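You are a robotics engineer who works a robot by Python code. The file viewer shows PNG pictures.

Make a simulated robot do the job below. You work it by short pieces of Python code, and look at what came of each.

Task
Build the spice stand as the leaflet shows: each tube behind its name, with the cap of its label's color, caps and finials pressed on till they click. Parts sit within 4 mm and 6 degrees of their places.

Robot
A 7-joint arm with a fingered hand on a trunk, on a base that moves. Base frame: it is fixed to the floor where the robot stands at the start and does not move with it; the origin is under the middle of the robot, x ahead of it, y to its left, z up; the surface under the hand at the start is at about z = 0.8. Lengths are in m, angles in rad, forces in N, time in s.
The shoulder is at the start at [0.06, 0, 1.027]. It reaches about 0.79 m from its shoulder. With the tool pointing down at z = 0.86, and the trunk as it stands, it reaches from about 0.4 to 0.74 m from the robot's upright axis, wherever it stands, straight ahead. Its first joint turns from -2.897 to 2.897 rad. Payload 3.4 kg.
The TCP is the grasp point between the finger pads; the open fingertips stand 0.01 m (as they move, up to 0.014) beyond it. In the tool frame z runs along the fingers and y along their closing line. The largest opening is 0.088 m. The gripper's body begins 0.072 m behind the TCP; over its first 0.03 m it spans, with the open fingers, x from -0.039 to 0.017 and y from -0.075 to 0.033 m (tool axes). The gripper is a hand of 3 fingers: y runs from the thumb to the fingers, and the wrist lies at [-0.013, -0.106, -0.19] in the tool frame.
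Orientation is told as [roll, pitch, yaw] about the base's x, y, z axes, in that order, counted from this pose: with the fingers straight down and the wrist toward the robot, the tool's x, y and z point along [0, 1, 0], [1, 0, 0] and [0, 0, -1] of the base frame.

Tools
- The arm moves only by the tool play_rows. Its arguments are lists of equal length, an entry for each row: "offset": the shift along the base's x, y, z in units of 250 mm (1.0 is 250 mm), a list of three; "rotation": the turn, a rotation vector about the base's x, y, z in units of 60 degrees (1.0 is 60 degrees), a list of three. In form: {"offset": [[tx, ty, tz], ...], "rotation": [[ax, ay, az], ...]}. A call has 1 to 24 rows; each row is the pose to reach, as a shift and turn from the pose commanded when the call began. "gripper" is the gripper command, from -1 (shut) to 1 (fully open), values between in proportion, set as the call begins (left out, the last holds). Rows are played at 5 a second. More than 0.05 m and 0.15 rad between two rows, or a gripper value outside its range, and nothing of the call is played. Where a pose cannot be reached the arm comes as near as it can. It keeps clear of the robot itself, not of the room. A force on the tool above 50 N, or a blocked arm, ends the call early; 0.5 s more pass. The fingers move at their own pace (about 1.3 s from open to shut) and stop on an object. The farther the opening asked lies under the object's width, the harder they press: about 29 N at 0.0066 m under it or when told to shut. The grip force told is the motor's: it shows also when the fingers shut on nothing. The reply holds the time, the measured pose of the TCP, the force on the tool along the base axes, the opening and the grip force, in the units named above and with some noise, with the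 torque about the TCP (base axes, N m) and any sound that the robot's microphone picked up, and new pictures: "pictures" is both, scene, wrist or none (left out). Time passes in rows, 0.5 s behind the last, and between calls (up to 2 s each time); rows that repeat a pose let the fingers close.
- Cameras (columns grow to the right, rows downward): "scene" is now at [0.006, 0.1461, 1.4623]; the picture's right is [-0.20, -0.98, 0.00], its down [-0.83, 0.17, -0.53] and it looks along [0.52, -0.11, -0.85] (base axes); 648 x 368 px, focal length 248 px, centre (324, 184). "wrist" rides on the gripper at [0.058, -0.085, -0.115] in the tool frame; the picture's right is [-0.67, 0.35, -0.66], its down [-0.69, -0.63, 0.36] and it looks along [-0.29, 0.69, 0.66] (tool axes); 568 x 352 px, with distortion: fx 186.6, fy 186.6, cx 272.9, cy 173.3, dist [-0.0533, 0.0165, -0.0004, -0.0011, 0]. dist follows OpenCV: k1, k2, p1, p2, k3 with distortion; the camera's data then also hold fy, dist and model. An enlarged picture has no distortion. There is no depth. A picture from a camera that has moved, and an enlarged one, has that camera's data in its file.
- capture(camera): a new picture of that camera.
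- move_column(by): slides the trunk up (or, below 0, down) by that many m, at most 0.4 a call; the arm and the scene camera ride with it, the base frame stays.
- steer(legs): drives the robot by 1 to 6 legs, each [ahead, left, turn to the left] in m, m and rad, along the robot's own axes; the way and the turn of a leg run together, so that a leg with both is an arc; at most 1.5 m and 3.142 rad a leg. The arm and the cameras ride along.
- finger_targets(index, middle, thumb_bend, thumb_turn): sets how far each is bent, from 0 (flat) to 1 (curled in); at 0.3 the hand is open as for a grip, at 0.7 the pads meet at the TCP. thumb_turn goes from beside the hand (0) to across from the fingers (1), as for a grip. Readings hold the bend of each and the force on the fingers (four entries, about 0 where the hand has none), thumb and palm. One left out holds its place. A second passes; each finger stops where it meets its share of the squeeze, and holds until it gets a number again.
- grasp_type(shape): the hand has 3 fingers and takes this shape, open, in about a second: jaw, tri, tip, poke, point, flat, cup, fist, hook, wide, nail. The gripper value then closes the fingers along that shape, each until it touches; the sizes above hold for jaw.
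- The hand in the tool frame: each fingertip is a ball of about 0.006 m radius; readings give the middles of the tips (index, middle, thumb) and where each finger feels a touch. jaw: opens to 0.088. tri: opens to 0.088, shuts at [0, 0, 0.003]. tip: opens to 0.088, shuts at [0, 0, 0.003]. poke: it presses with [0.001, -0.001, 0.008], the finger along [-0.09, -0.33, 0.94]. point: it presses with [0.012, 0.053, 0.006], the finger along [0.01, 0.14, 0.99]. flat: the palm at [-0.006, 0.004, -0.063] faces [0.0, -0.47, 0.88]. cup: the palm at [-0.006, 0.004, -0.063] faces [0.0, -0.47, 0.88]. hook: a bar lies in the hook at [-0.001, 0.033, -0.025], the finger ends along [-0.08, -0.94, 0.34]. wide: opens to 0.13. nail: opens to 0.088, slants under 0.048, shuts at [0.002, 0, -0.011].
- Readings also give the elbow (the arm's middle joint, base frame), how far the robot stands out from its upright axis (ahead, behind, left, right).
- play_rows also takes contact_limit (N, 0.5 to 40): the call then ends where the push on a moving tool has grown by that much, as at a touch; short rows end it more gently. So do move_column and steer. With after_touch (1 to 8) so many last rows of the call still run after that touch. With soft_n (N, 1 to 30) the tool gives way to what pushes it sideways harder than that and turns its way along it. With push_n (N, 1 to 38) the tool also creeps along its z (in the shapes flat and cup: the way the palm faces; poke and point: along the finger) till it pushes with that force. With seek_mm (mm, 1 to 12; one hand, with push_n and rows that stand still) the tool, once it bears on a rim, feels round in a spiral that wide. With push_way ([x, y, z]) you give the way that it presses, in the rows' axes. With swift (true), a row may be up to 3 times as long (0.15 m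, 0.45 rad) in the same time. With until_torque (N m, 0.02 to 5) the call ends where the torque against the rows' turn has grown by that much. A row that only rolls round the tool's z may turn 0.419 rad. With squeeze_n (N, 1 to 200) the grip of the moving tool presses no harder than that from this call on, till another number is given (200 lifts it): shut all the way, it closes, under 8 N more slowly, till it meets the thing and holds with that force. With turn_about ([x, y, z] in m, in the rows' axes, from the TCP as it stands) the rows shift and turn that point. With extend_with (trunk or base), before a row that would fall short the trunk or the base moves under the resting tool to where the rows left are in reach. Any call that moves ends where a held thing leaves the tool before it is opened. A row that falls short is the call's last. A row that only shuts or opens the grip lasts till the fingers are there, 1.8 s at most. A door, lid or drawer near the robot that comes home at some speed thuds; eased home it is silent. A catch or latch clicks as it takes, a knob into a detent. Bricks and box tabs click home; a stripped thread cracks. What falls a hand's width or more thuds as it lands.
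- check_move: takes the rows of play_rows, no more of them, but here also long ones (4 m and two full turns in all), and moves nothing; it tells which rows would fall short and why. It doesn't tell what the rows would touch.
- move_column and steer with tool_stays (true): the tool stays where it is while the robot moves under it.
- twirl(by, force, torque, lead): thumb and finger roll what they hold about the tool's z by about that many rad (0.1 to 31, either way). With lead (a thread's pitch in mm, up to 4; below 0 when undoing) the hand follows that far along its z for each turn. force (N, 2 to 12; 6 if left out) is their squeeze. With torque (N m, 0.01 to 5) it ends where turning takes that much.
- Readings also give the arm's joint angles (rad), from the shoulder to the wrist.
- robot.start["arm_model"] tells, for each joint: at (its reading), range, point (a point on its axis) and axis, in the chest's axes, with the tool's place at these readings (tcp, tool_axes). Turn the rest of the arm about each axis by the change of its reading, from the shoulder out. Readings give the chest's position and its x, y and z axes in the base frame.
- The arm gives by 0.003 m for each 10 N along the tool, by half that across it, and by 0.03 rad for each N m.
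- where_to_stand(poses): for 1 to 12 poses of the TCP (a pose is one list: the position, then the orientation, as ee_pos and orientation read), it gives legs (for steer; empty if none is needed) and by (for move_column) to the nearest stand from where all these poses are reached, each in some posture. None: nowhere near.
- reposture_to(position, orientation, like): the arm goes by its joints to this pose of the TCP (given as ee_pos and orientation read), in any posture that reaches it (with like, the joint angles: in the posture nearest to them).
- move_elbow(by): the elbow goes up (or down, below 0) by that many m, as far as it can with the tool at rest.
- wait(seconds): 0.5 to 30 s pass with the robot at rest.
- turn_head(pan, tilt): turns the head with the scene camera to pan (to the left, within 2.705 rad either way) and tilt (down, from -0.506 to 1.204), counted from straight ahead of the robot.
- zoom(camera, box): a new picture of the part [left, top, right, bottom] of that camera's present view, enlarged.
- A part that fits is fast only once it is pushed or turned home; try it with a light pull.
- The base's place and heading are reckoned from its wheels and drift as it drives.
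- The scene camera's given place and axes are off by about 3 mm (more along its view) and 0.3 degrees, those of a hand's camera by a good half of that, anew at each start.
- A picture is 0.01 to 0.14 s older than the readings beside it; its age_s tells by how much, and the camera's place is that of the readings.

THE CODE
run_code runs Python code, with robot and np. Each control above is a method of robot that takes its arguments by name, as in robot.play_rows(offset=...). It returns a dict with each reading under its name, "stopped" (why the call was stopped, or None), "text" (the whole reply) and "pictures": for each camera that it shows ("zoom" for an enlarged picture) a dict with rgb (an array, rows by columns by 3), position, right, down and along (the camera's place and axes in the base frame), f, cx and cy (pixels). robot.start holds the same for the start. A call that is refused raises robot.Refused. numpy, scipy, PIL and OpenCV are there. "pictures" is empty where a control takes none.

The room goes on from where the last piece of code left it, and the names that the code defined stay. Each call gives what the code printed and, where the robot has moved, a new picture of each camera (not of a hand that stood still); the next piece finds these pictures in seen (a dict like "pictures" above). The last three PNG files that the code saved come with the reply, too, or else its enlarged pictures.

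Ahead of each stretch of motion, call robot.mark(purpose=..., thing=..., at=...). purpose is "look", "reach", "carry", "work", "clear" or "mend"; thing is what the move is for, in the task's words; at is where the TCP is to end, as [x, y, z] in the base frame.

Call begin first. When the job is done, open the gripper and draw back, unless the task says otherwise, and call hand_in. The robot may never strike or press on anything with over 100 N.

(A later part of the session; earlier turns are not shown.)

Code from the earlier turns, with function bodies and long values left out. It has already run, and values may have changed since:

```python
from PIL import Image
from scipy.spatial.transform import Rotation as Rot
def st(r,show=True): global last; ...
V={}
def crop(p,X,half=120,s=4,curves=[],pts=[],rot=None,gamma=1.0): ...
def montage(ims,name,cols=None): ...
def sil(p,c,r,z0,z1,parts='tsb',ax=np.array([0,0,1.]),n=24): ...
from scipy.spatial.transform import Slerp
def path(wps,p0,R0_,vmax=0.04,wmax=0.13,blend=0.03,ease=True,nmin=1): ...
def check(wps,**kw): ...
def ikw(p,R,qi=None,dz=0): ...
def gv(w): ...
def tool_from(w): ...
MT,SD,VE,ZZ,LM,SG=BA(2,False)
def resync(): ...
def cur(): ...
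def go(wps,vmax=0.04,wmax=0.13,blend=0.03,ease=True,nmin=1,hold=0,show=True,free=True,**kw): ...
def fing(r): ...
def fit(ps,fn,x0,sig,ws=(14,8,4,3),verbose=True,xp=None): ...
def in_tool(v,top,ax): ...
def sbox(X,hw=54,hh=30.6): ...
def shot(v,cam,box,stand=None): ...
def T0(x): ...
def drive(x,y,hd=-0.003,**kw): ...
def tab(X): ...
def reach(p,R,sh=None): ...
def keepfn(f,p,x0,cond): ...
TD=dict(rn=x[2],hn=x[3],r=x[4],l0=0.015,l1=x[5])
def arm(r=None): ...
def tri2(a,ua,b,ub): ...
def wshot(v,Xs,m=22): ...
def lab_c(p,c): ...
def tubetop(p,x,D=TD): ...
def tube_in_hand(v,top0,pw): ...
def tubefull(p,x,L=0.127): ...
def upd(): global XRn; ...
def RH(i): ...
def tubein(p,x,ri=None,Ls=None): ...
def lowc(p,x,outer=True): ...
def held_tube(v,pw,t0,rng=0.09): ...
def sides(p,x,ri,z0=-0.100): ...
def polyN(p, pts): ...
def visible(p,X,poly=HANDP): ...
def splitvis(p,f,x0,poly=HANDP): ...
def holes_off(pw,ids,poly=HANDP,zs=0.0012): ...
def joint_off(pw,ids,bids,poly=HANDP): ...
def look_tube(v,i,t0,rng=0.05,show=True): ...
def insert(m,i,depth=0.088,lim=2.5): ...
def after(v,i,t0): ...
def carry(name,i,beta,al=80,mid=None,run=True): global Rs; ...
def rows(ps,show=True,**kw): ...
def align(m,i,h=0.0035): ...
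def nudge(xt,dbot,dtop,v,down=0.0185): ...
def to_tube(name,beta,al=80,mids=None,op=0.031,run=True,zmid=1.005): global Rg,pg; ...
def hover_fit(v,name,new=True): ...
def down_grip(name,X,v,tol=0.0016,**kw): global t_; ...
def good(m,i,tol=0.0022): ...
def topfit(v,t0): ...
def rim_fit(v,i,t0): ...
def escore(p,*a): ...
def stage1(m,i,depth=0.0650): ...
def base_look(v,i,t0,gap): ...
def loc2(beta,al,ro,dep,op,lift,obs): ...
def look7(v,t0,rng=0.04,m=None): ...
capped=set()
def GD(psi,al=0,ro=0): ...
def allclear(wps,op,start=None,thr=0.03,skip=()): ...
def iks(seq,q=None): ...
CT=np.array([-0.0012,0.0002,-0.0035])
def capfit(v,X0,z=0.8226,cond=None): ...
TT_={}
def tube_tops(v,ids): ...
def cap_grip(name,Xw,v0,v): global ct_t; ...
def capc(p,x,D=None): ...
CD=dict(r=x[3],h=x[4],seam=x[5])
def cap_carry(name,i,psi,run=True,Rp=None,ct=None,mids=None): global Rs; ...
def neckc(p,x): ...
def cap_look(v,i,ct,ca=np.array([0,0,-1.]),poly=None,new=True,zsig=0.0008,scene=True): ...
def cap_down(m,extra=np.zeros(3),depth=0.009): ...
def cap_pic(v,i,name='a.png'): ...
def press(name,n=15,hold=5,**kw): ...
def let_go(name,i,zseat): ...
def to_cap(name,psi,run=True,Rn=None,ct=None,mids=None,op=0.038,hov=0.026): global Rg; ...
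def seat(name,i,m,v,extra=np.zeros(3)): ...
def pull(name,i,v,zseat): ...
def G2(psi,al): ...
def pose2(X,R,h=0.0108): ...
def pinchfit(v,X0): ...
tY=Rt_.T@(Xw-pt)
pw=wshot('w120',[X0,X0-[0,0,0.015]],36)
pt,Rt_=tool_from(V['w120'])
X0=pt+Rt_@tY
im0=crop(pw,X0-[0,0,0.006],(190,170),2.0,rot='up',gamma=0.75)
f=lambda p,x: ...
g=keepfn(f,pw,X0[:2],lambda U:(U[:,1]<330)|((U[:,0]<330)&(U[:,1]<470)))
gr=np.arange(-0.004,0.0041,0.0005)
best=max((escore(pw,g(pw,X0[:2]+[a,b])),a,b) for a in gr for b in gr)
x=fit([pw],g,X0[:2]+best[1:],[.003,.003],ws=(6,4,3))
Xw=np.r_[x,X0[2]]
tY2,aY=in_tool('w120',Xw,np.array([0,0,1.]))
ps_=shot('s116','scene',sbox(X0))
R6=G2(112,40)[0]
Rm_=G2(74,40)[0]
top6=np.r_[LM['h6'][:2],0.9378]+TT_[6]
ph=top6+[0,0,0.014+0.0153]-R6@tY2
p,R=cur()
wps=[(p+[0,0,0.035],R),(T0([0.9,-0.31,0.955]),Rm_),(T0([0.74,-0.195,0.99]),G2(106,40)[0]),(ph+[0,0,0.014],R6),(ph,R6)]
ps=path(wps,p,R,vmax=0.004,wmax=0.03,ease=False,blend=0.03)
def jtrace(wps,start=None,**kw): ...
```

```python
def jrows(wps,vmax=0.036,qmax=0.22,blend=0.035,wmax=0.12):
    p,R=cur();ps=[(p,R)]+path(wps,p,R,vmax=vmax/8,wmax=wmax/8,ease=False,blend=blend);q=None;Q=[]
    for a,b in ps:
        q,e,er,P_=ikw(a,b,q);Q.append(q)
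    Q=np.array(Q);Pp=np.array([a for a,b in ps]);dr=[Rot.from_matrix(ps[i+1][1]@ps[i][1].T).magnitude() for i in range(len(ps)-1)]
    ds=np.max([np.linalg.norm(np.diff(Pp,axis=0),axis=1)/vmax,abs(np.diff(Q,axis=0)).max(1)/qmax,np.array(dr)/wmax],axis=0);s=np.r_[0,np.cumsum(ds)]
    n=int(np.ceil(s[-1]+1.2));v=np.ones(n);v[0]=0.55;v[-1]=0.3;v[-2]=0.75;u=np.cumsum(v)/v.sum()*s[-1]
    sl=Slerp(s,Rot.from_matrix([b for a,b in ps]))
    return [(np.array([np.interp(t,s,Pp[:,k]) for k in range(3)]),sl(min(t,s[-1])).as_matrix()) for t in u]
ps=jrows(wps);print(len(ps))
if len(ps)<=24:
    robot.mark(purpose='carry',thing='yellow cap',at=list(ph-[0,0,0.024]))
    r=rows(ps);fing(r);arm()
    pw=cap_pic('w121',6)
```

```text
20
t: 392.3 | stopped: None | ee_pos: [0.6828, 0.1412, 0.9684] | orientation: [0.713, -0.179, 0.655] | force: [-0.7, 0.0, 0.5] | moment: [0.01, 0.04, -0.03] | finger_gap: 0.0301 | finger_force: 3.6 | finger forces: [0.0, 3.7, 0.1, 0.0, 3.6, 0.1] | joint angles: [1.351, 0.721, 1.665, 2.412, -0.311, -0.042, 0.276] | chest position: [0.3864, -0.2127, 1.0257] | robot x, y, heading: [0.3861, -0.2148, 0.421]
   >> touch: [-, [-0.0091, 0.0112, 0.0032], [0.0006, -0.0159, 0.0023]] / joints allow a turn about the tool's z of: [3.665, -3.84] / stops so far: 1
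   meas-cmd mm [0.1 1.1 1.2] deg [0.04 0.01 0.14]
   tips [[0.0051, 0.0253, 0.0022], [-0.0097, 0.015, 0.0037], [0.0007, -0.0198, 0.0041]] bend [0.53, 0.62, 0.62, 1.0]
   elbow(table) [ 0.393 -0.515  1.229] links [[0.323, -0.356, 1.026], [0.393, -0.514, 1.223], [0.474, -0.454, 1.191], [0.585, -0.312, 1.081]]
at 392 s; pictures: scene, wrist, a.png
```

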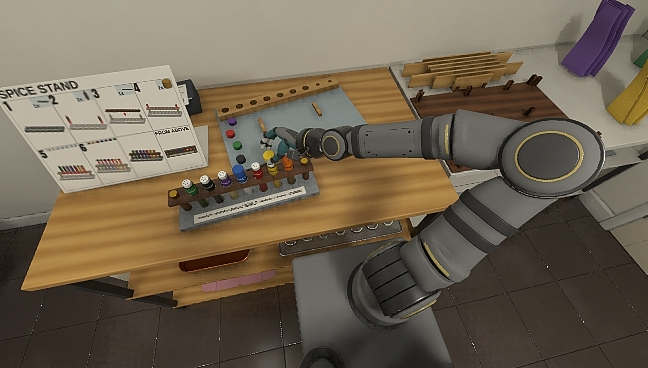

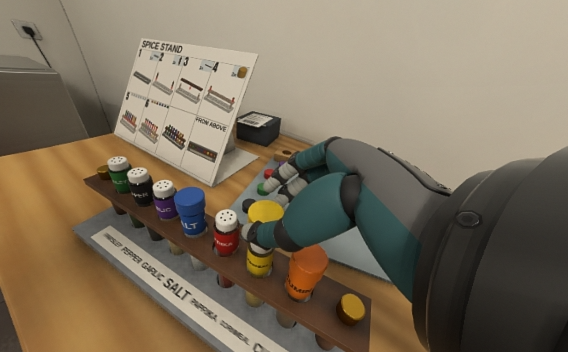

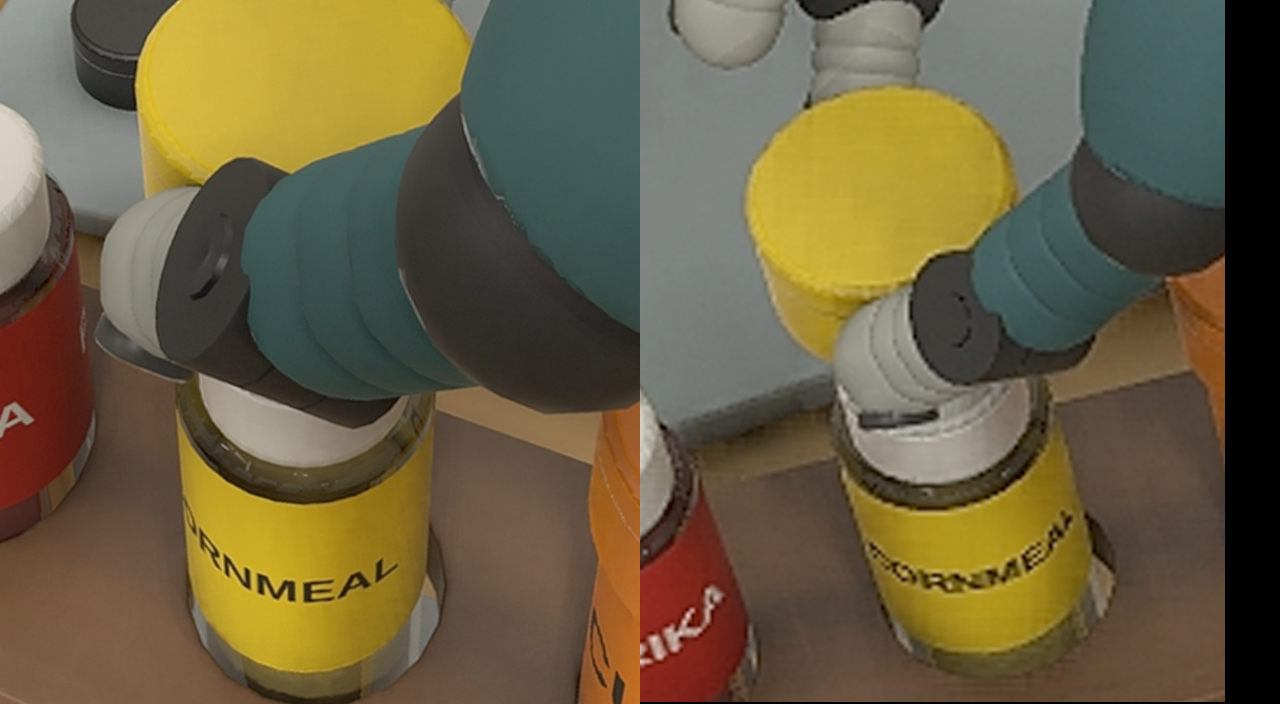

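```python
p,R=cur();Xc=p+R@tY2
pw=wshot('w122',[Xc+[0,0,0.005],top6-[0,0,0.045]],36);ps_=shot('s122','scene',sbox((Xc+top6)/2-[0,0,0.012]))
pt,Rt_=tool_from(V['w122']);Xc=pt+Rt_@tY2;axc=Rt_@aY;print(Xc-top6,axc)
iw=crop(pw,top6+[0,0,0.004],(200,270),1.6,rot='up',gamma=0.75,curves=capc(pw,Xc)+neckc(pw,top6))
isx=crop(ps_,top6+[0,0,0.004],(80,108),4,gamma=0.75,curves=capc(ps_,Xc)+neckc(ps_,top6))
montage([iw,isx],'a.png'); print(TD,CD)
```

```text
[0.0011 0.0014 0.0304] [-0.0026 -0.0045  1.    ]
{'rn': 0.0101, 'hn': np.float64(0.010603384055760272), 'r': np.float64(0.012534170960871676), 'l0': 0.015, 'l1': np.float64(0.04124290124257753), 'L': 0.131, 'ri': 0.01115, 'Ls': 0.127} {'r': np.float64(0.014452797755135), 'h': np.float64(0.014929617194477019), 'seam': np.float64(-0.0045663508406147)}
at 392 s; pictures: a.png
```

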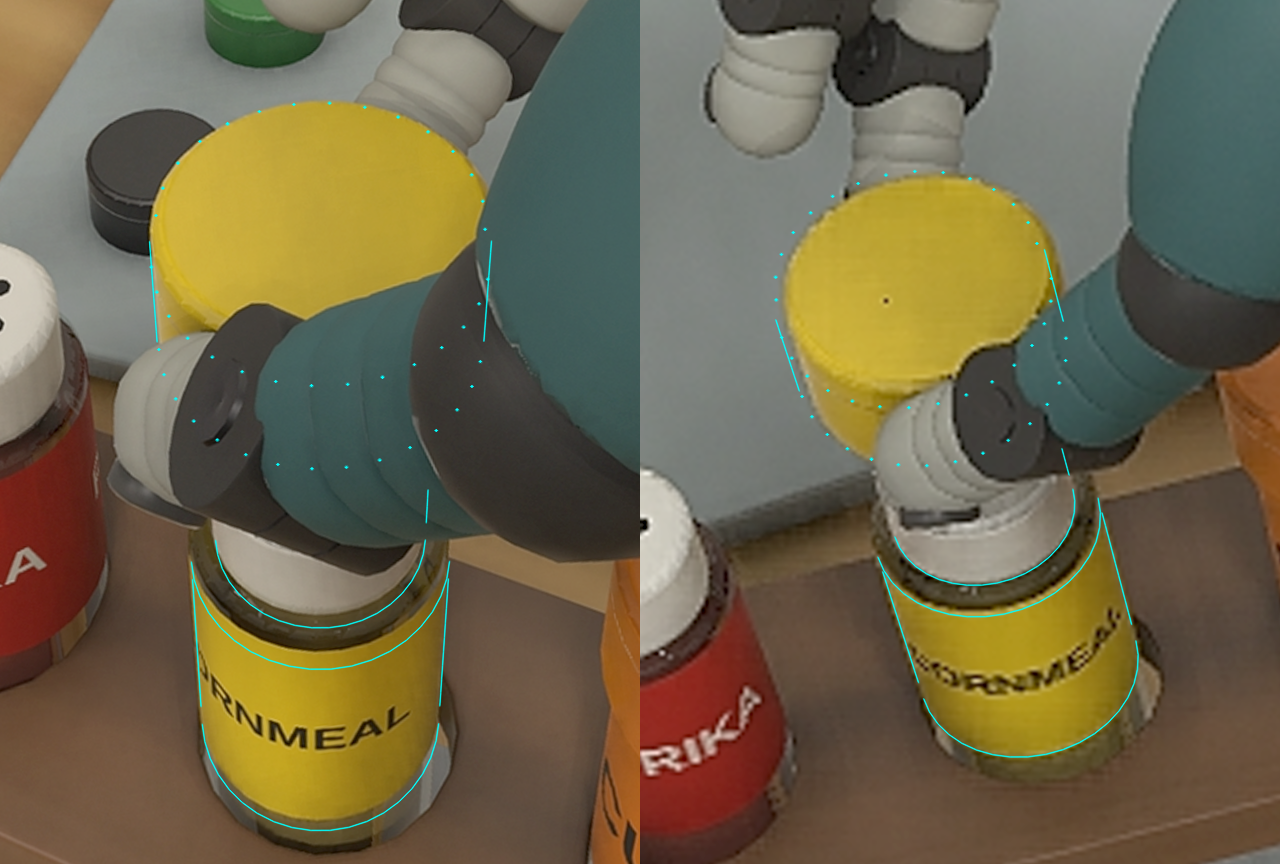

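```python
def neck2(p,x):
    c=np.array(x[:3]);return sil(p,c,TD['rn'],-TD['hn'],0,'b',n=20)+sil(p,c,TD['r'],-0.036,-0.016,'s',n=10)+sil(p,c,TD['r'],-TD['l1'],0,'b',n=20)+sil(p,c,TD['r'],-0.0132,0,'b',n=20)
crop(pw,top6+[0,0,0.004],(200,270),1.6,rot='up')
gc=keepfn(capc,pw,Xc,lambda U:((U[:,1]<225))|((U[:,0]<175)&(U[:,1]<335)))
gn=keepfn(neck2,pw,top6,lambda U:(U[:,1]>575))
xc=fit([pw],gc,Xc,[.002,.002,.001],ws=(6,4,3));xn=fit([pw],gn,top6+[0.0005,0.001,0.0005],[.003,.003,.001],ws=(10,6,4,3),xp=top6)
iw=crop(pw,top6+[0,0,0.004],(200,270),1.6,rot='up',gamma=0.75,curves=gc(pw,xc)+gn(pw,xn))
print('wrist cap',xc-top6,'neck',xn-top6,'rel',xc-xn)
crop(ps_,top6+[0,0,0.004],(80,108),4)
gc2=keepfn(capc,ps_,Xc,lambda U:((U[:,1]<285))|((U[:,0]<215)&((U[:,1]>425)|(U[:,0]<165))))
gn2=keepfn(neck2,ps_,top6,lambda U:(U[:,1]>505))
xc2=fit([ps_],gc2,Xc+[0.0004,-0.0008,0],[.002,.002,.0003],ws=(9,6,6),xp=Xc);xn2=fit([ps_],gn2,top6,[.003,.003,.0003],ws=(9,6,6))
isx=crop(ps_,top6+[0,0,0.004],(80,108),4,gamma=0.75,curves=gc2(ps_,xc2)+gn2(ps_,xn2))
print('scene cap',xc2-top6,'neck',xn2-top6,'rel',xc2-xn2)
for P_ in (pw,ps_):
    d=top6-np.array(P_['position']);print(d/np.linalg.norm(d))
montage([iw,isx],'a.png')
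```

```text
fit n [41] inl 33 med 0.39 sig [0.0007 0.0012 0.0012]
   fit n [72] inl 54 med 0.3 sig [0.0003 0.0004 0.0008]
wrist cap [0.0008 0.0006 0.0314] neck [-0.0002  0.0001  0.0022] rel [0.0009 0.0005 0.0292]
   fit n [55] inl 54 med 0.2 sig [0.0003 0.0002 0.0003]
   fit n [77] inl 73 med 0.45 sig [0.0003 0.0002 0.0003]
scene cap [ 0.0008 -0.0001  0.0304] neck [0.0003 0.0002 0.    ] rel [ 0.0005 -0.0003  0.0304]
[ 0.3649  0.4819 -0.7966]
[ 0.5239  0.3238 -0.7878]
at 392 s; pictures: a.png
```

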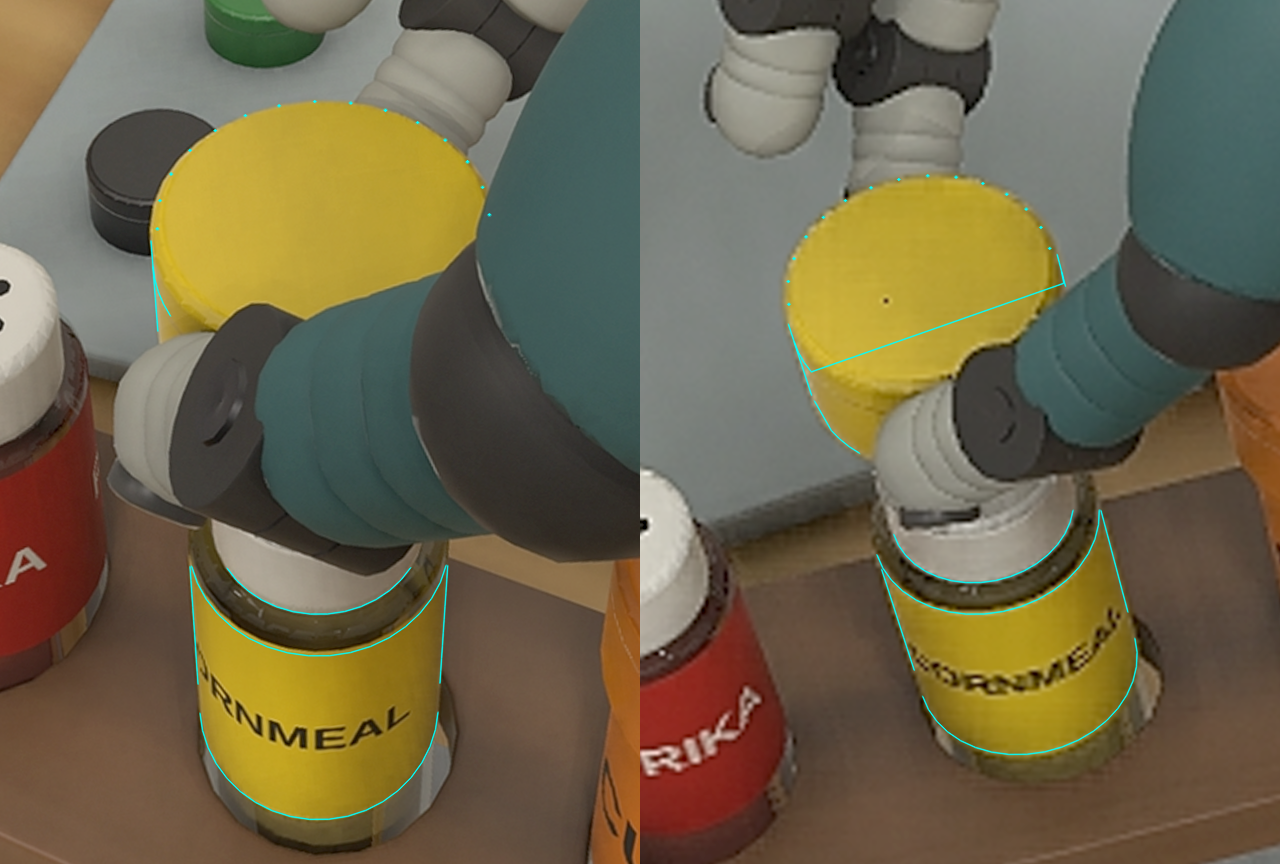

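```python
p,R=cur();h=0.0300-0.0149
pn=p+[-0.0006,0,-0.005];pe=p+[-0.0006,0,-h-0.009]
robot.mark(purpose='carry',thing='yellow cap',at=list(pe))
r=go([(pn,R),(pe,R)],vmax=0.004,wmax=0.02,blend=0.002,ease=False,contact_limit=2.5);fing(r)
print('engaged mm',(p[2]-h-cur()[0][2])*1000);zY0=p[2]-h
pw=cap_pic('w123',6)
```

```text
t: 394.1 | stopped: None | ee_pos: [0.6832, 0.141, 0.9435] | orientation: [0.713, -0.179, 0.655] | force: [0.2, 0.0, 1.0] | moment: [0.0, 0.01, -0.01] | finger_gap: 0.03 | finger_force: 4.1 | finger forces: [0.0, 3.6, 0.0, 0.0, 3.7, 0.1] | joint angles: [1.269, 0.742, 1.548, 2.429, -0.339, -0.113, 0.244] | chest position: [0.3865, -0.2127, 1.0257] | robot x, y, heading: [0.3861, -0.2148, 0.421]
   >> touch: [-, [-0.0095, 0.0111, 0.0026], [0.0002, -0.0161, 0.0034]] / joints allow a turn about the tool's z of: [3.665, -3.84] / stops so far: 1
   meas-cmd mm [ 0.9  1.  -0.4] deg [ 0.03 -0.04  0.1 ]
   tips [[0.0051, 0.0253, 0.0022], [-0.0097, 0.015, 0.0037], [0.0007, -0.0198, 0.0041]] bend [0.53, 0.62, 0.62, 1.0]
engaged mm 9.119398704809377
at 394 s; pictures: scene, wrist, a.png
```

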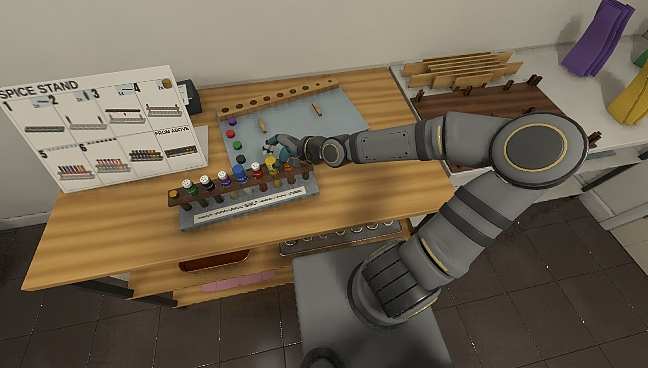

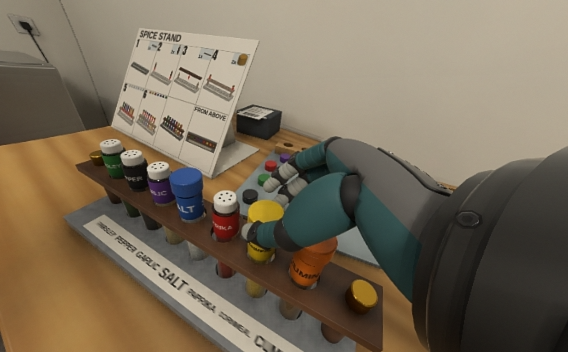

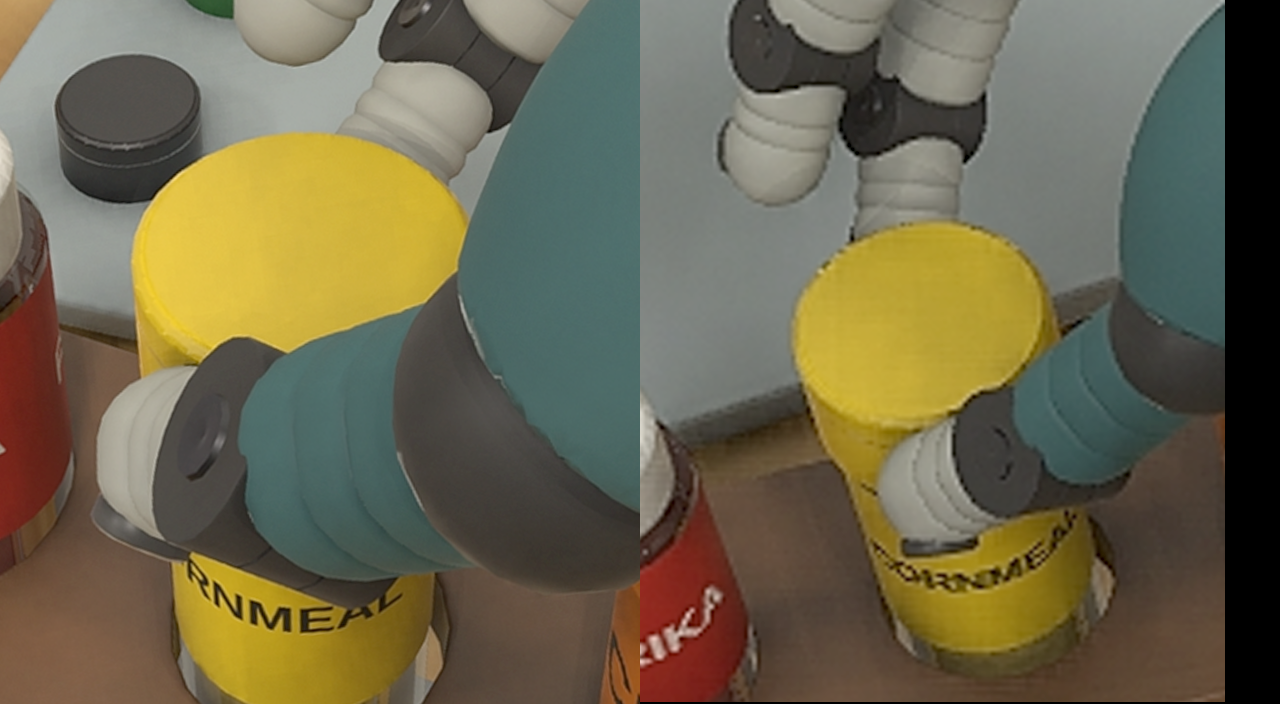

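```python
p,R=cur();robot.mark(purpose='work',thing='yellow cap',at=list(p-[0,0,0.003]))
r=go([(p-[0,0,0.0005],R)],ease=False,free=False,squeeze_n=50);fing(r)
```

```text
t: 394.5 | stopped: None | ee_pos: [0.6833, 0.1412, 0.9427] | orientation: [0.711, -0.179, 0.652] | force: [0.0, 0.7, 2.3] | moment: [0.02, 0.02, 0.02] | finger_gap: 0.0299 | finger_force: 3.6 | finger forces: [0.0, 3.8, 0.1, 0.0, 3.7, 0.1] | joint angles: [1.267, 0.742, 1.545, 2.429, -0.339, -0.119, 0.244] | chest position: [0.3864, -0.2128, 1.0257] | robot x, y, heading: [0.3861, -0.2148, 0.421]
   >> touch: [-, [-0.0081, 0.0116, 0.0032], [0.0002, -0.0159, 0.0037]] / joints allow a turn about the tool's z of: [3.665, -3.84] / stops so far: 1
   meas-cmd mm [0.5 0.1 0.4] deg [ 0.01 -0.03 -0.01]
   tips [[0.0051, 0.0253, 0.0022], [-0.0097, 0.015, 0.0037], [0.0007, -0.0198, 0.0041]] bend [0.53, 0.62, 0.62, 1.0]
at 395 s; pictures: scene, wrist
```

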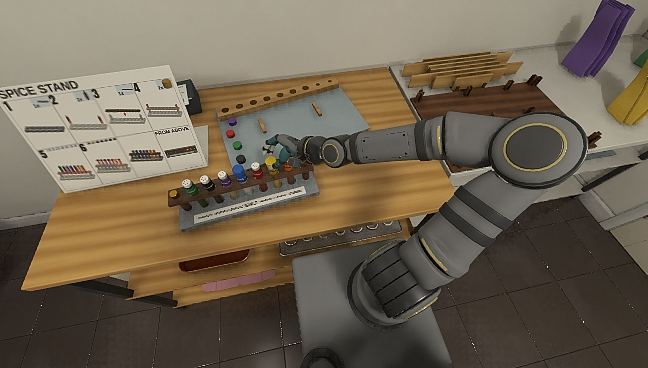

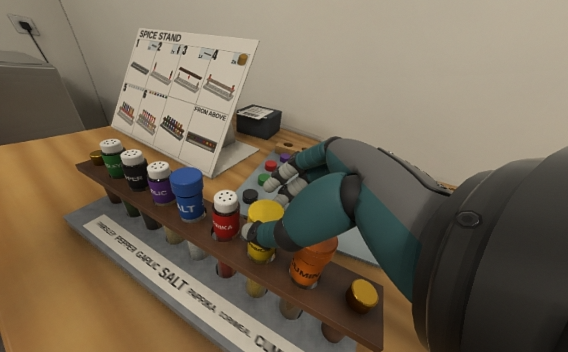

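```python
r=st(robot.finger_targets(middle=0.72,thumb_bend=0.72));fing(r);pw=cap_pic('w124',6)
```

```text
t: 395.4 | stopped: None | ee_pos: [0.6836, 0.1411, 0.9423] | orientation: [0.71, -0.179, 0.652] | force: [0.9, -0.1, 1.4] | moment: [0.03, -0.07, 0.0] | finger_gap: 0.0265 | finger_force: 11.3 | finger forces: [0.0, 11.3, 0.0, 0.1, 11.0, 0.0] | joint angles: [1.267, 0.742, 1.543, 2.429, -0.34, -0.119, 0.243] | chest position: [0.3864, -0.2127, 1.0257] | robot x, y, heading: [0.3862, -0.2148, 0.421]
   >> mean force: [-0.1, 0.21, 1.79] / touch: [-, [-0.009, 0.0134, 0.005], [0.0016, -0.0133, 0.0038]] / heard: snap / stops so far: 1
   tips [[0.0051, 0.0253, 0.0022], [-0.0099, 0.015, 0.006], [0.0028, -0.0171, 0.0057]] bend [0.53, 0.6, 0.67, 1.0]
at 396 s; pictures: scene, wrist, a.png
```

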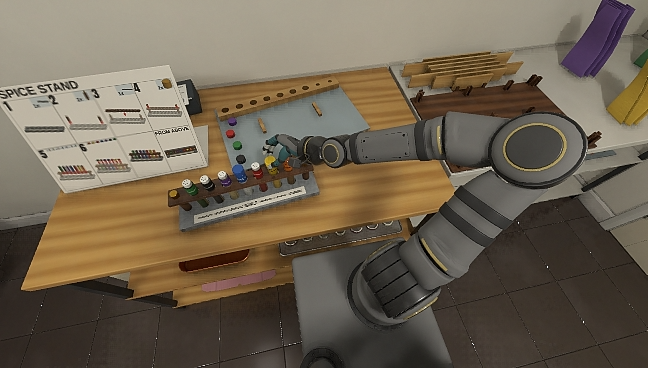

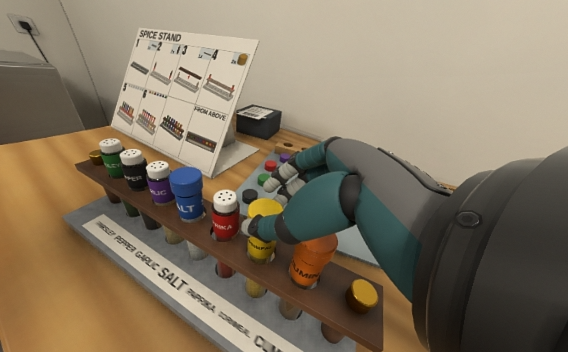

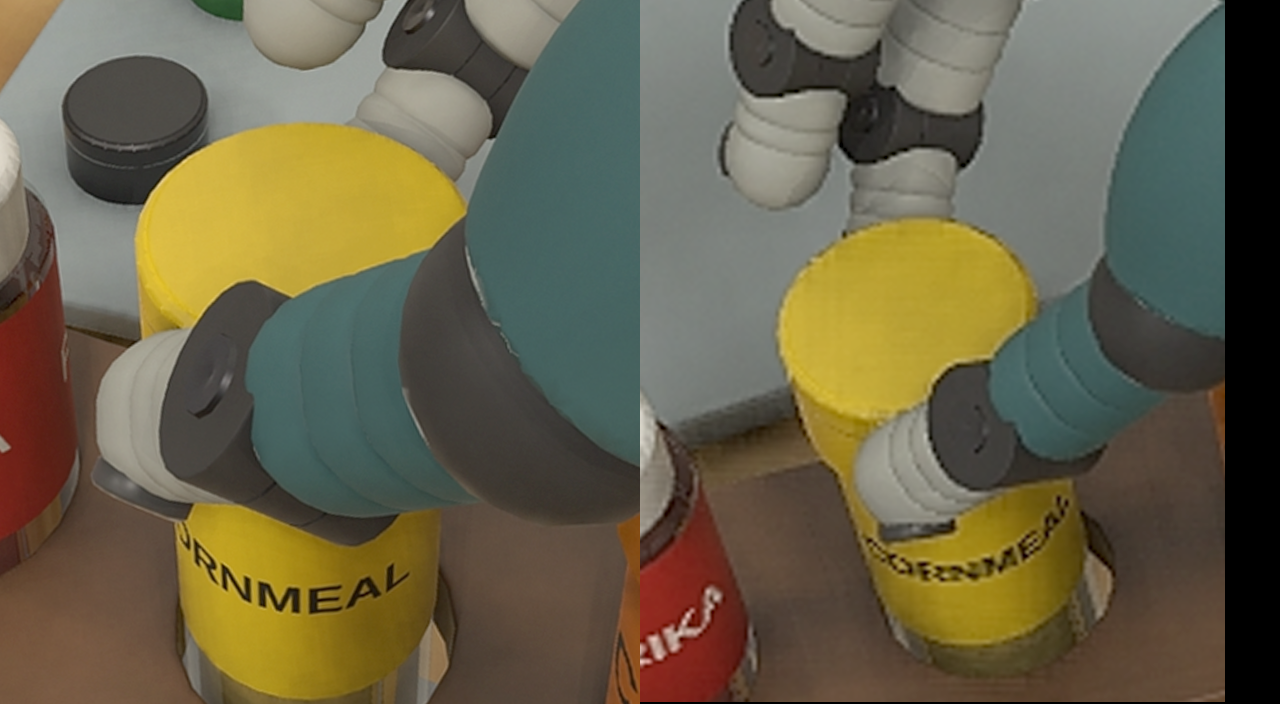

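```python
p,R=cur();zs=p[2]+0.0003;robot.mark(purpose='work',thing='yellow cap',at=list(p-[0,0,0.002]))
r=go([(p-[0,0,0.0025],R)],vmax=0.001,ease=False,free=False,contact_limit=7);fing(r)
cap_pic('w125',6,'b.png')
p,R=cur()
r=go([(np.r_[p[:2],zs+0.0045],R)],nmin=3,free=False,show=False);resync();st(r);fing(r)
pw=cap_pic('w126',6);print('lifted',(cur()[0][2]-zs)*1000)
```

```text
t: 396.5 | stopped: None | ee_pos: [0.686, 0.1407, 0.9416] | orientation: [0.713, -0.182, 0.653] | force: [0.8, 0.2, 4.8] | moment: [0.0, -0.05, -0.03] | finger_gap: 0.0266 | finger_force: 11.2 | finger forces: [0.0, 11.5, 0.0, 0.0, 11.7, 0.0] | joint angles: [1.258, 0.745, 1.534, 2.428, -0.342, -0.124, 0.241] | chest position: [0.3863, -0.213, 1.0258] | robot x, y, heading: [0.3861, -0.2148, 0.421]
   >> touch: [-, [-0.0091, 0.0128, 0.0052], [0.0011, -0.0141, 0.0035]] / joints allow a turn about the tool's z of: [3.84, -3.84] / stops so far: 1
   meas-cmd mm [2.  0.2 1.9] deg [ 0.17 -0.14 -0.03]
   tips [[0.0051, 0.0253, 0.0022], [-0.0088, 0.0147, 0.0056], [0.0028, -0.0171, 0.0057]] bend [0.53, 0.6, 0.67, 1.0]
t: 397.4 | stopped: None | ee_pos: [0.6846, 0.1426, 0.9464] | orientation: [0.712, -0.18, 0.652] | force: [0.5, -0.1, -0.2] | moment: [0.01, -0.06, 0.03] | finger_gap: 0.0268 | finger_force: 11.0 | finger forces: [0.0, 11.7, 0.1, 0.1, 11.1, 0.0] | joint angles: [1.276, 0.737, 1.56, 2.424, -0.333, -0.106, 0.248] | chest position: [0.3865, -0.2127, 1.0257] | robot x, y, heading: [0.3861, -0.2148, 0.421]
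   >> touch: [-, [-0.0097, 0.0132, 0.0055], [0.0019, -0.0143, 0.0036]] / joints allow a turn about the tool's z of: [3.665, -3.84] / stops so far: 1
   tips [[0.0051, 0.0253, 0.0022], [-0.0088, 0.0147, 0.0056], [0.0019, -0.0171, 0.0052]] bend [0.53, 0.6, 0.67, 1.0]
lifted 3.585694838302955
at 397 s; pictures: scene, wrist, b.png, a.png
```

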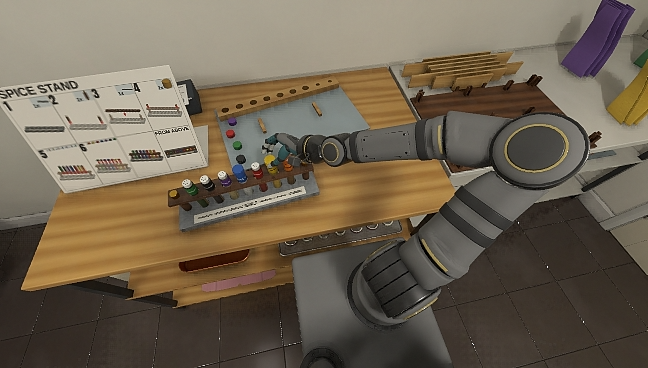

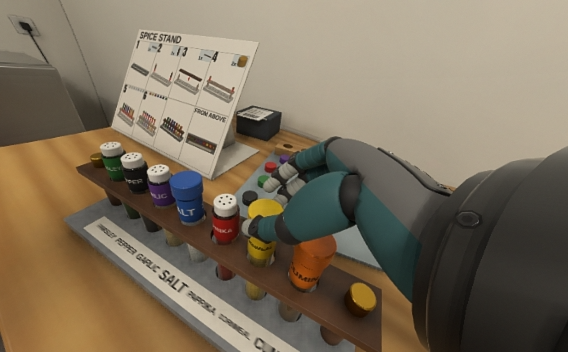

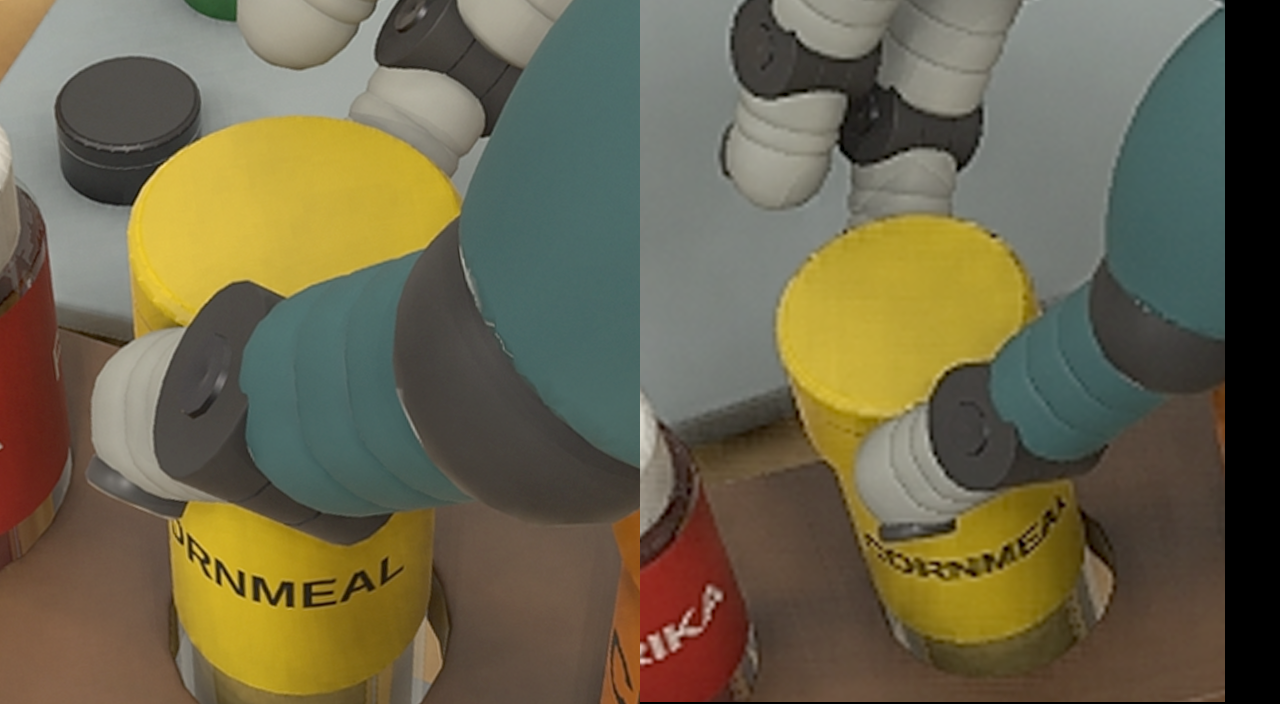

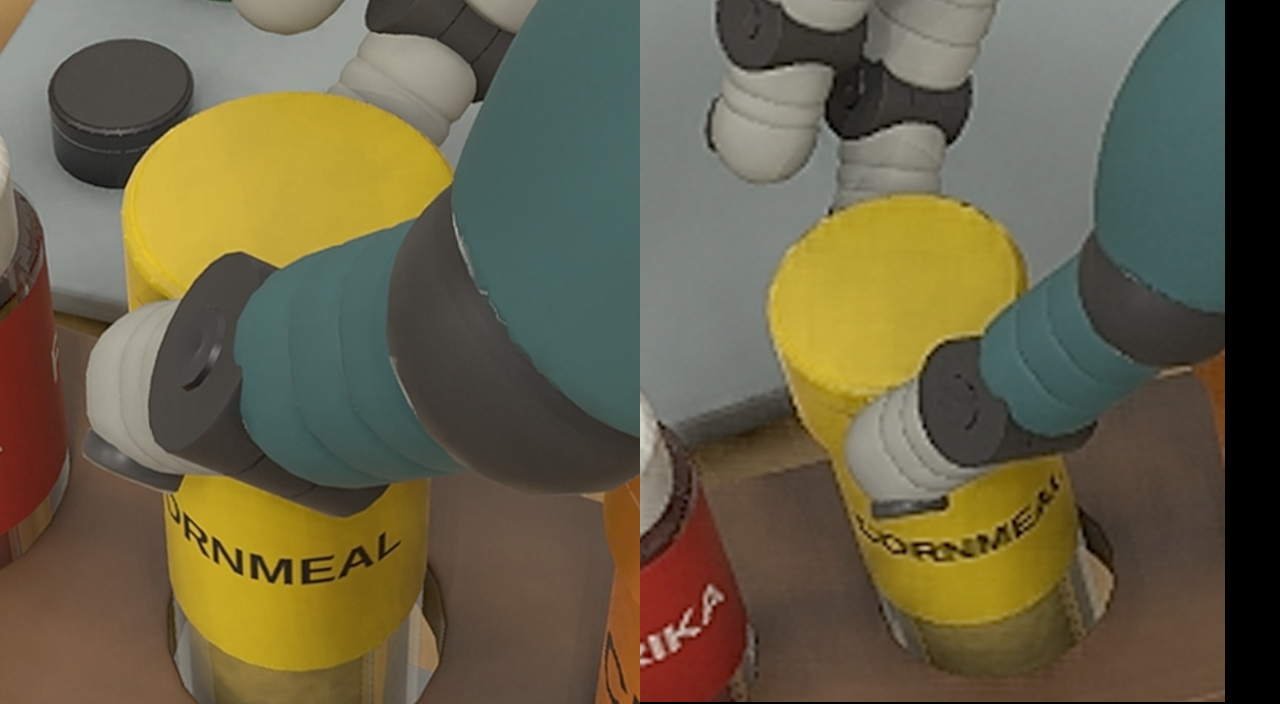

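```python
p,R=cur();robot.mark(purpose='clear',thing='yellow cap',at=list(p+[0,0,0.04]))
pd=np.r_[p[:2]+[-0.0015,-0.001],zs]
r=go([(pd,R)],free=False,ease=False)
r=go([cur()],gripper=gv(0.040),squeeze_n=14,free=False);fing(r);capped.add(6);resync()
pw=cap_pic('w127',6)
```

```text
t: 397.9 | stopped: None | ee_pos: [0.6826, 0.1409, 0.9433] | orientation: [0.712, -0.18, 0.652] | force: [0.8, 0.5, 0.0] | moment: [0.0, -0.04, -0.03] | finger_gap: 0.0268 | finger_force: 10.6 | finger forces: [0.0, 11.6, 0.1, 0.0, 11.1, 0.0] | joint angles: [1.274, 0.738, 1.553, 2.435, -0.337, -0.119, 0.244] | chest position: [0.3865, -0.2127, 1.0257] | robot x, y, heading: [0.3861, -0.2148, 0.421]
   >> touch: [-, [-0.0095, 0.0129, 0.0053], [0.0006, -0.014, 0.0038]] / joints allow a turn about the tool's z of: [3.665, -3.84] / stops so far: 1
   meas-cmd mm [ 0.4 -0.5  0.3] deg [-0.    0.02  0.01]
t: 399.6 | stopped: None | ee_pos: [0.6824, 0.1409, 0.9434] | orientation: [0.712, -0.177, 0.653] | force: [-0.3, 0.1, 0.5] | moment: [0.01, -0.02, 0.0] | finger_gap: 0.0435 | finger_force: 0.1 | finger forces: [0.1, 0.1, 0.1, 0.1, 0.1, 0.0] | joint angles: [1.274, 0.738, 1.553, 2.435, -0.335, -0.117, 0.246] | chest position: [0.3864, -0.2127, 1.0257] | robot x, y, heading: [0.3861, -0.2148, 0.421]
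   >> mean force: [0.11, 0.24, -0.1] / joints allow a turn about the tool's z of: [3.665, -3.84] / stops so far: 1
   meas-cmd mm [ 0.2 -0.5  0.4] deg [-0.07  0.12  0.04]
   tips [[0.0054, 0.0294, 0.0036], [-0.0092, 0.0266, 0.0028], [-0.0003, -0.0272, 0.0016]] bend [0.48, 0.52, 0.51, 1.0]
at 400 s; pictures: scene, wrist, a.png
```

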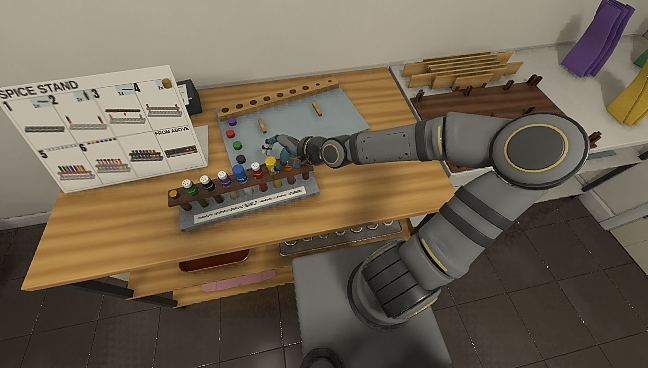

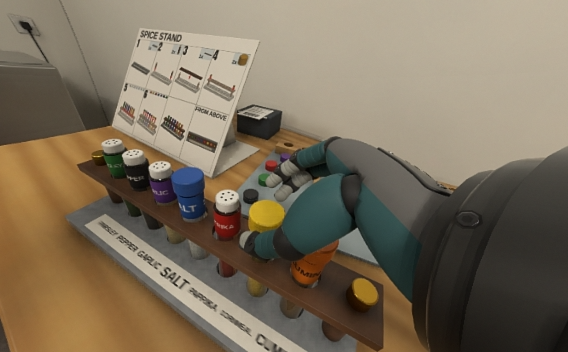

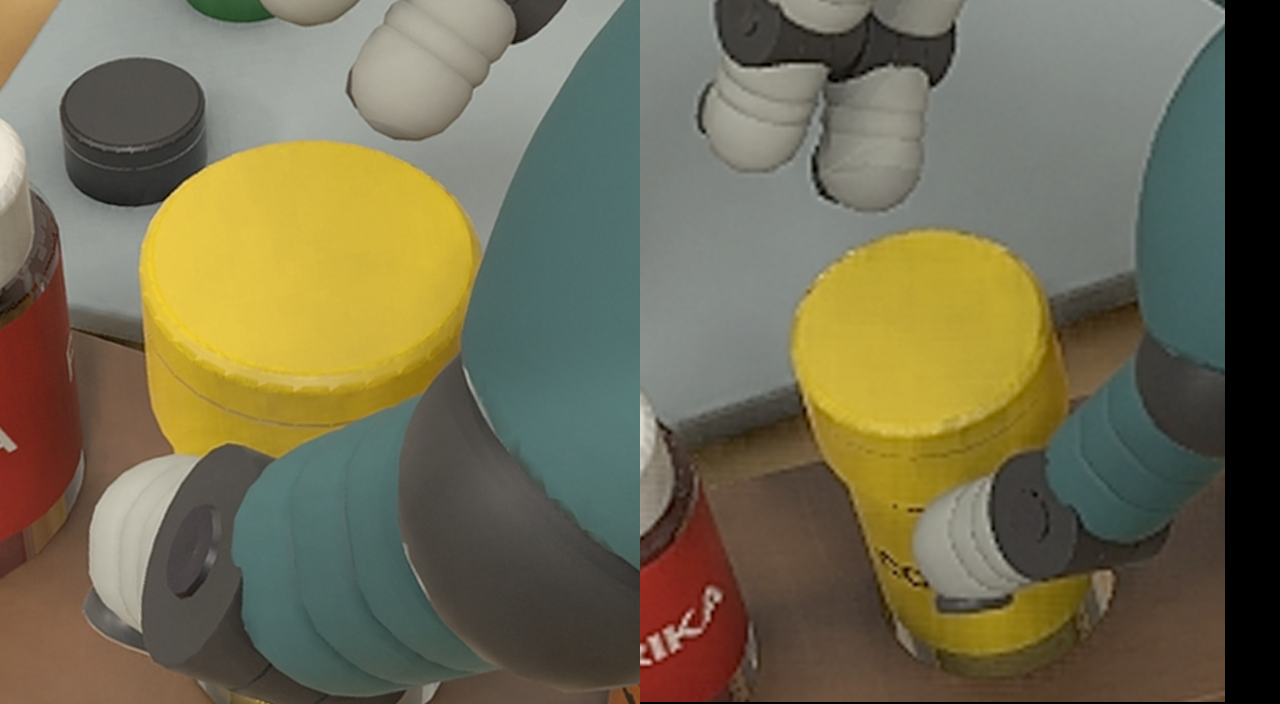

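```python
def shp(y,x=0.261): return T0([x+0.06,y,1.027])
def gclear(name,R,ct,op=0.038,up=0.10,skip=()):
    pg=np.r_[LM[name][:2],0.8222]-R@ct
    allclear([(pg,R)],op,start=(pg+[0,0,up],R),skip=[name]+list(skip),thr=0.025);return pg
for name,psis,sk in (('black',(10,25,40,55,70,85),()),('green',(40,55,70,85,100),('black',)),('red',(70,85,100,115),('black','green'))):
    for psi in psis:
        print(name,psi,end=' ');pg=gclear(name,GD(psi),CT,skip=sk);print('        reach',[round(reach(pg,GD(psi),shp(y)),3) for y in (-0.356,-0.25,-0.2,-0.16,-0.1)])
for psi,al in ((20,45),(30,45),(40,45),(50,45),(40,40),(50,40),(60,40),(70,40)):
    R=G2(psi,al)[0];print('purple',psi,al,end=' ');pg=gclear('purple',R,tY,skip=('black','green','red'));print('        reach',[round(reach(pg,R,shp(y)),3) for y in (-0.356,-0.25,-0.2,-0.16,-0.1)])
for i in (1,2,3,5):
    for nm,R in (('td78',GD(78)),('g112',G2(112,40)[0]),('g100',G2(100,40)[0])):
        print(i,nm,[round(reach(np.r_[LM['h%d'%i][:2],0.94],R,shp(y)),3) for y in (-0.356,-0.25,-0.2,-0.16,-0.1)])
```

```text
black 10    clear mm {'leaflet': (13.2, 'cam')}
        reach [np.float64(0.61), np.float64(0.545), np.float64(0.518), np.float64(0.5), np.float64(0.477)]
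black 25    clear mm {}
        reach [np.float64(0.584), np.float64(0.517), np.float64(0.491), np.float64(0.472), np.float64(0.449)]
black 40    clear mm {'green': (23.9, 'idx')}
        reach [np.float64(0.556), np.float64(0.489), np.float64(0.463), np.float64(0.445), np.float64(0.423)]
black 55    clear mm {'h2': (19.6, 'body'), 'h3': (17.5, 'body'), 'green': (14.8, 'idx')}
        reach [np.float64(0.529), np.float64(0.463), np.float64(0.438), np.float64(0.421), np.float64(0.401)]
black 70    clear mm {'h2': (22.0, 'body'), 'h3': (9.3, 'body'), 'h4': (10.6, 'body'), 'green': (7.2, 'idx')}
        reach [np.float64(0.504), np.float64(0.441), np.float64(0.417), np.float64(0.402), np.float64(0.385)]
black 85    clear mm {'h2': (24.1, 'cam'), 'h3': (11.7, 'body'), 'h4': (0.6, 'body'), 'green': (3.2, 'idx')}
        reach [np.float64(0.484), np.float64(0.425), np.float64(0.403), np.float64(0.39), np.float64(0.378)]
green 40    clear mm {'leaflet': (9.7, 'cam')}
        reach [np.float64(0.608), np.float64(0.546), np.float64(0.522), np.float64(0.505), np.float64(0.484)]
green 55    clear mm {'red': (22.0, 'idx')}
        reach [np.float64(0.581), np.float64(0.52), np.float64(0.497), np.float64(0.481), np.float64(0.463)]
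green 70    clear mm {'red': (13.0, 'idx')}
        reach [np.float64(0.557), np.float64(0.499), np.float64(0.477), np.float64(0.463), np.float64(0.447)]
green 85    clear mm {'red': (6.0, 'idx')}
        reach [np.float64(0.538), np.float64(0.483), np.float64(0.464), np.float64(0.452), np.float64(0.44)]
green 100    clear mm {'red': (3.1, 'idx')}
        reach [np.float64(0.526), np.float64(0.476), np.float64(0.459), np.float64(0.449), np.float64(0.441)]
red 70    clear mm {'purple': (0.9, 'idx'), 'leaflet': (1.2, 'cam')}
        reach [np.float64(0.617), np.float64(0.56), np.float64(0.539), np.float64(0.524), np.float64(0.508)]
red 85    clear mm {'purple': (1.6, 'mid'), 'leaflet': (22.9, 'cam')}
        reach [np.float64(0.598), np.float64(0.545), np.float64(0.526), np.float64(0.513), np.float64(0.5)]
red 100    clear mm {'purple': (-0.9, 'mid')}
        reach [np.float64(0.587), np.float64(0.538), np.float64(0.521), np.float64(0.511), np.float64(0.5)]
red 115    clear mm {'purple': (2.7, 'mid')}
        reach [np.float64(0.583), np.float64(0.539), np.float64(0.525), np.float64(0.516), np.float64(0.51)]
purple 20 45    clear mm {'leaflet': (-32.3, 'body'), 'rack': (11.7, 'idx')}
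        reach [np.float64(0.671), np.float64(0.607), np.float64(0.581), np.float64(0.563), np.float64(0.54)]
purple 30 45    clear mm {'leaflet': (-16.1, 'cam'), 'rack': (7.2, 'idx')}
        reach [np.float64(0.64), np.float64(0.578), np.float64(0.554), np.float64(0.537), np.float64(0.516)]
purple 40 45    clear mm {'leaflet': (-13.8, 'cam'), 'rack': (3.0, 'idx')}
        reach [np.float64(0.612), np.float64(0.554), np.float64(0.531), np.float64(0.516), np.float64(0.498)]
purple 50 45    clear mm {'leaflet': (3.9, 'cam'), 'rack': (-0.7, 'idx')}
        reach [np.float64(0.589), np.float64(0.535), np.float64(0.514), np.float64(0.501), np.float64(0.487)]
purple 40 40    clear mm {'leaflet': (-14.8, 'cam'), 'rack': (1.8, 'idx')}
        reach [np.float64(0.616), np.float64(0.558), np.float64(0.535), np.float64(0.52), np.float64(0.503)]
purple 50 40    clear mm {'leaflet': (0.9, 'cam'), 'rack': (-1.9, 'idx')}
        reach [np.float64(0.593), np.float64(0.539), np.float64(0.519), np.float64(0.506), np.float64(0.492)]
purple 60 40    clear mm {'leaflet': (20.3, 'cam'), 'rack': (-5.8, 'idx')}
        reach [np.float64(0.577), np.float64(0.527), np.float64(0.51), np.float64(0.499), np.float64(0.489)]
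purple 70 40    clear mm {'rack': (-7.3, 'idx')}
        reach [np.float64(0.566), np.float64(0.522), np.float64(0.507), np.float64(0.499), np.float64(0.493)]
1 td78 [np.float64(0.492), np.float64(0.404), np.float64(0.366), np.float64(0.338), np.float64(0.301)]
1 g112 [np.float64(0.351), np.float64(0.283), np.float64(0.261), np.float64(0.248), np.float64(0.242)]
1 g100 [np.float64(0.348), np.float64(0.272), np.float64(0.243), np.float64(0.226), np.float64(0.212)]
2 td78 [np.float64(0.458), np.float64(0.374), np.float64(0.339), np.float64(0.314), np.float64(0.283)]
2 g112 [np.float64(0.325), np.float64(0.268), np.float64(0.252), np.float64(0.247), np.float64(0.25)]
2 g100 [np.float64(0.318), np.float64(0.251), np.float64(0.229), np.float64(0.219), np.float64(0.216)]
3 td78 [np.float64(0.426), np.float64(0.347), np.float64(0.316), np.float64(0.295), np.float64(0.271)]
3 g112 [np.float64(0.302), np.float64(0.259), np.float64(0.251), np.float64(0.252), np.float64(0.266)]
3 g100 [np.float64(0.292), np.float64(0.236), np.float64(0.223), np.float64(0.22), np.float64(0.229)]
5 td78 [np.float64(0.368), np.float64(0.305), np.float64(0.284), np.float64(0.273), np.float64(0.267)]
5 g112 [np.float64(0.273), np.float64(0.261), np.float64(0.27), np.float64(0.283), np.float64(0.312)]
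5 g100 [np.float64(0.253), np.float64(0.229), np.float64(0.234), np.float64(0.246), np.float64(0.274)]
at 400 s; pictures: none, as the robot has not moved
```

```python
p,R=cur();pu=p+[0,0,0.05];ey=T0([0,1,0])-T0([0,0,0])
allclear([(pu,R),(pu+ey*0.13,R)],0.043,skip=['h6'],thr=0.04)
robot.mark(purpose='clear',thing='yellow cap',at=list(pu))
r=go([(pu,R)],vmax=0.025)
robot.mark(purpose='reach',thing='black cap',at=list(pu+ey*0.115))
r=drive(0.261,-0.24,hd=-0.003)
```

```text
clear mm {'h4': (36.0, 'thumb'), 'h5': (26.9, 'idx'), 'h7': (24.2, 'thumb')}
t: 401.0 | stopped: None | ee_pos: [0.6812, 0.1419, 0.9945] | orientation: [0.71, -0.177, 0.653] | force: [0.2, -0.5, 0.2] | moment: [-0.01, 0.0, 0.03] | finger_gap: 0.0414 | finger_force: 0.1 | finger forces: [0.1, 0.0, 0.1, 0.1, 0.0, 0.1] | joint angles: [1.442, 0.703, 1.796, 2.395, -0.272, 0.037, 0.3] | chest position: [0.3864, -0.2127, 1.0257] | robot x, y, heading: [0.3862, -0.2148, 0.421]
   >> joints allow a turn about the tool's z of: [3.491, -3.84] / stops so far: 1
   meas-cmd mm [-1.3 -0.1  0.6] deg [-0.06  0.01 -0.04]
t: 402.5 | stopped: None | ee_pos: [0.6359, 0.245, 0.9941] | orientation: [0.711, -0.181, 0.651] | force: [0.4, 0.2, 0.7] | moment: [-0.02, -0.01, -0.01] | finger_gap: 0.0414 | finger_force: 0.0 | finger forces: [0.0, 0.0, 0.1, 0.1, 0.0, 0.0] | joint angles: [1.442, 0.705, 1.796, 2.395, -0.272, 0.037, 0.3] | chest position: [0.3391, -0.1068, 1.0267] | robot x, y, heading: [0.3394, -0.109, 0.411]
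   >> stops so far: 1
   leg [-0.      0.116  -0.0041] now [ 0.2613 -0.2403 -0.0089]
at 402 s; pictures: scene, wrist
```

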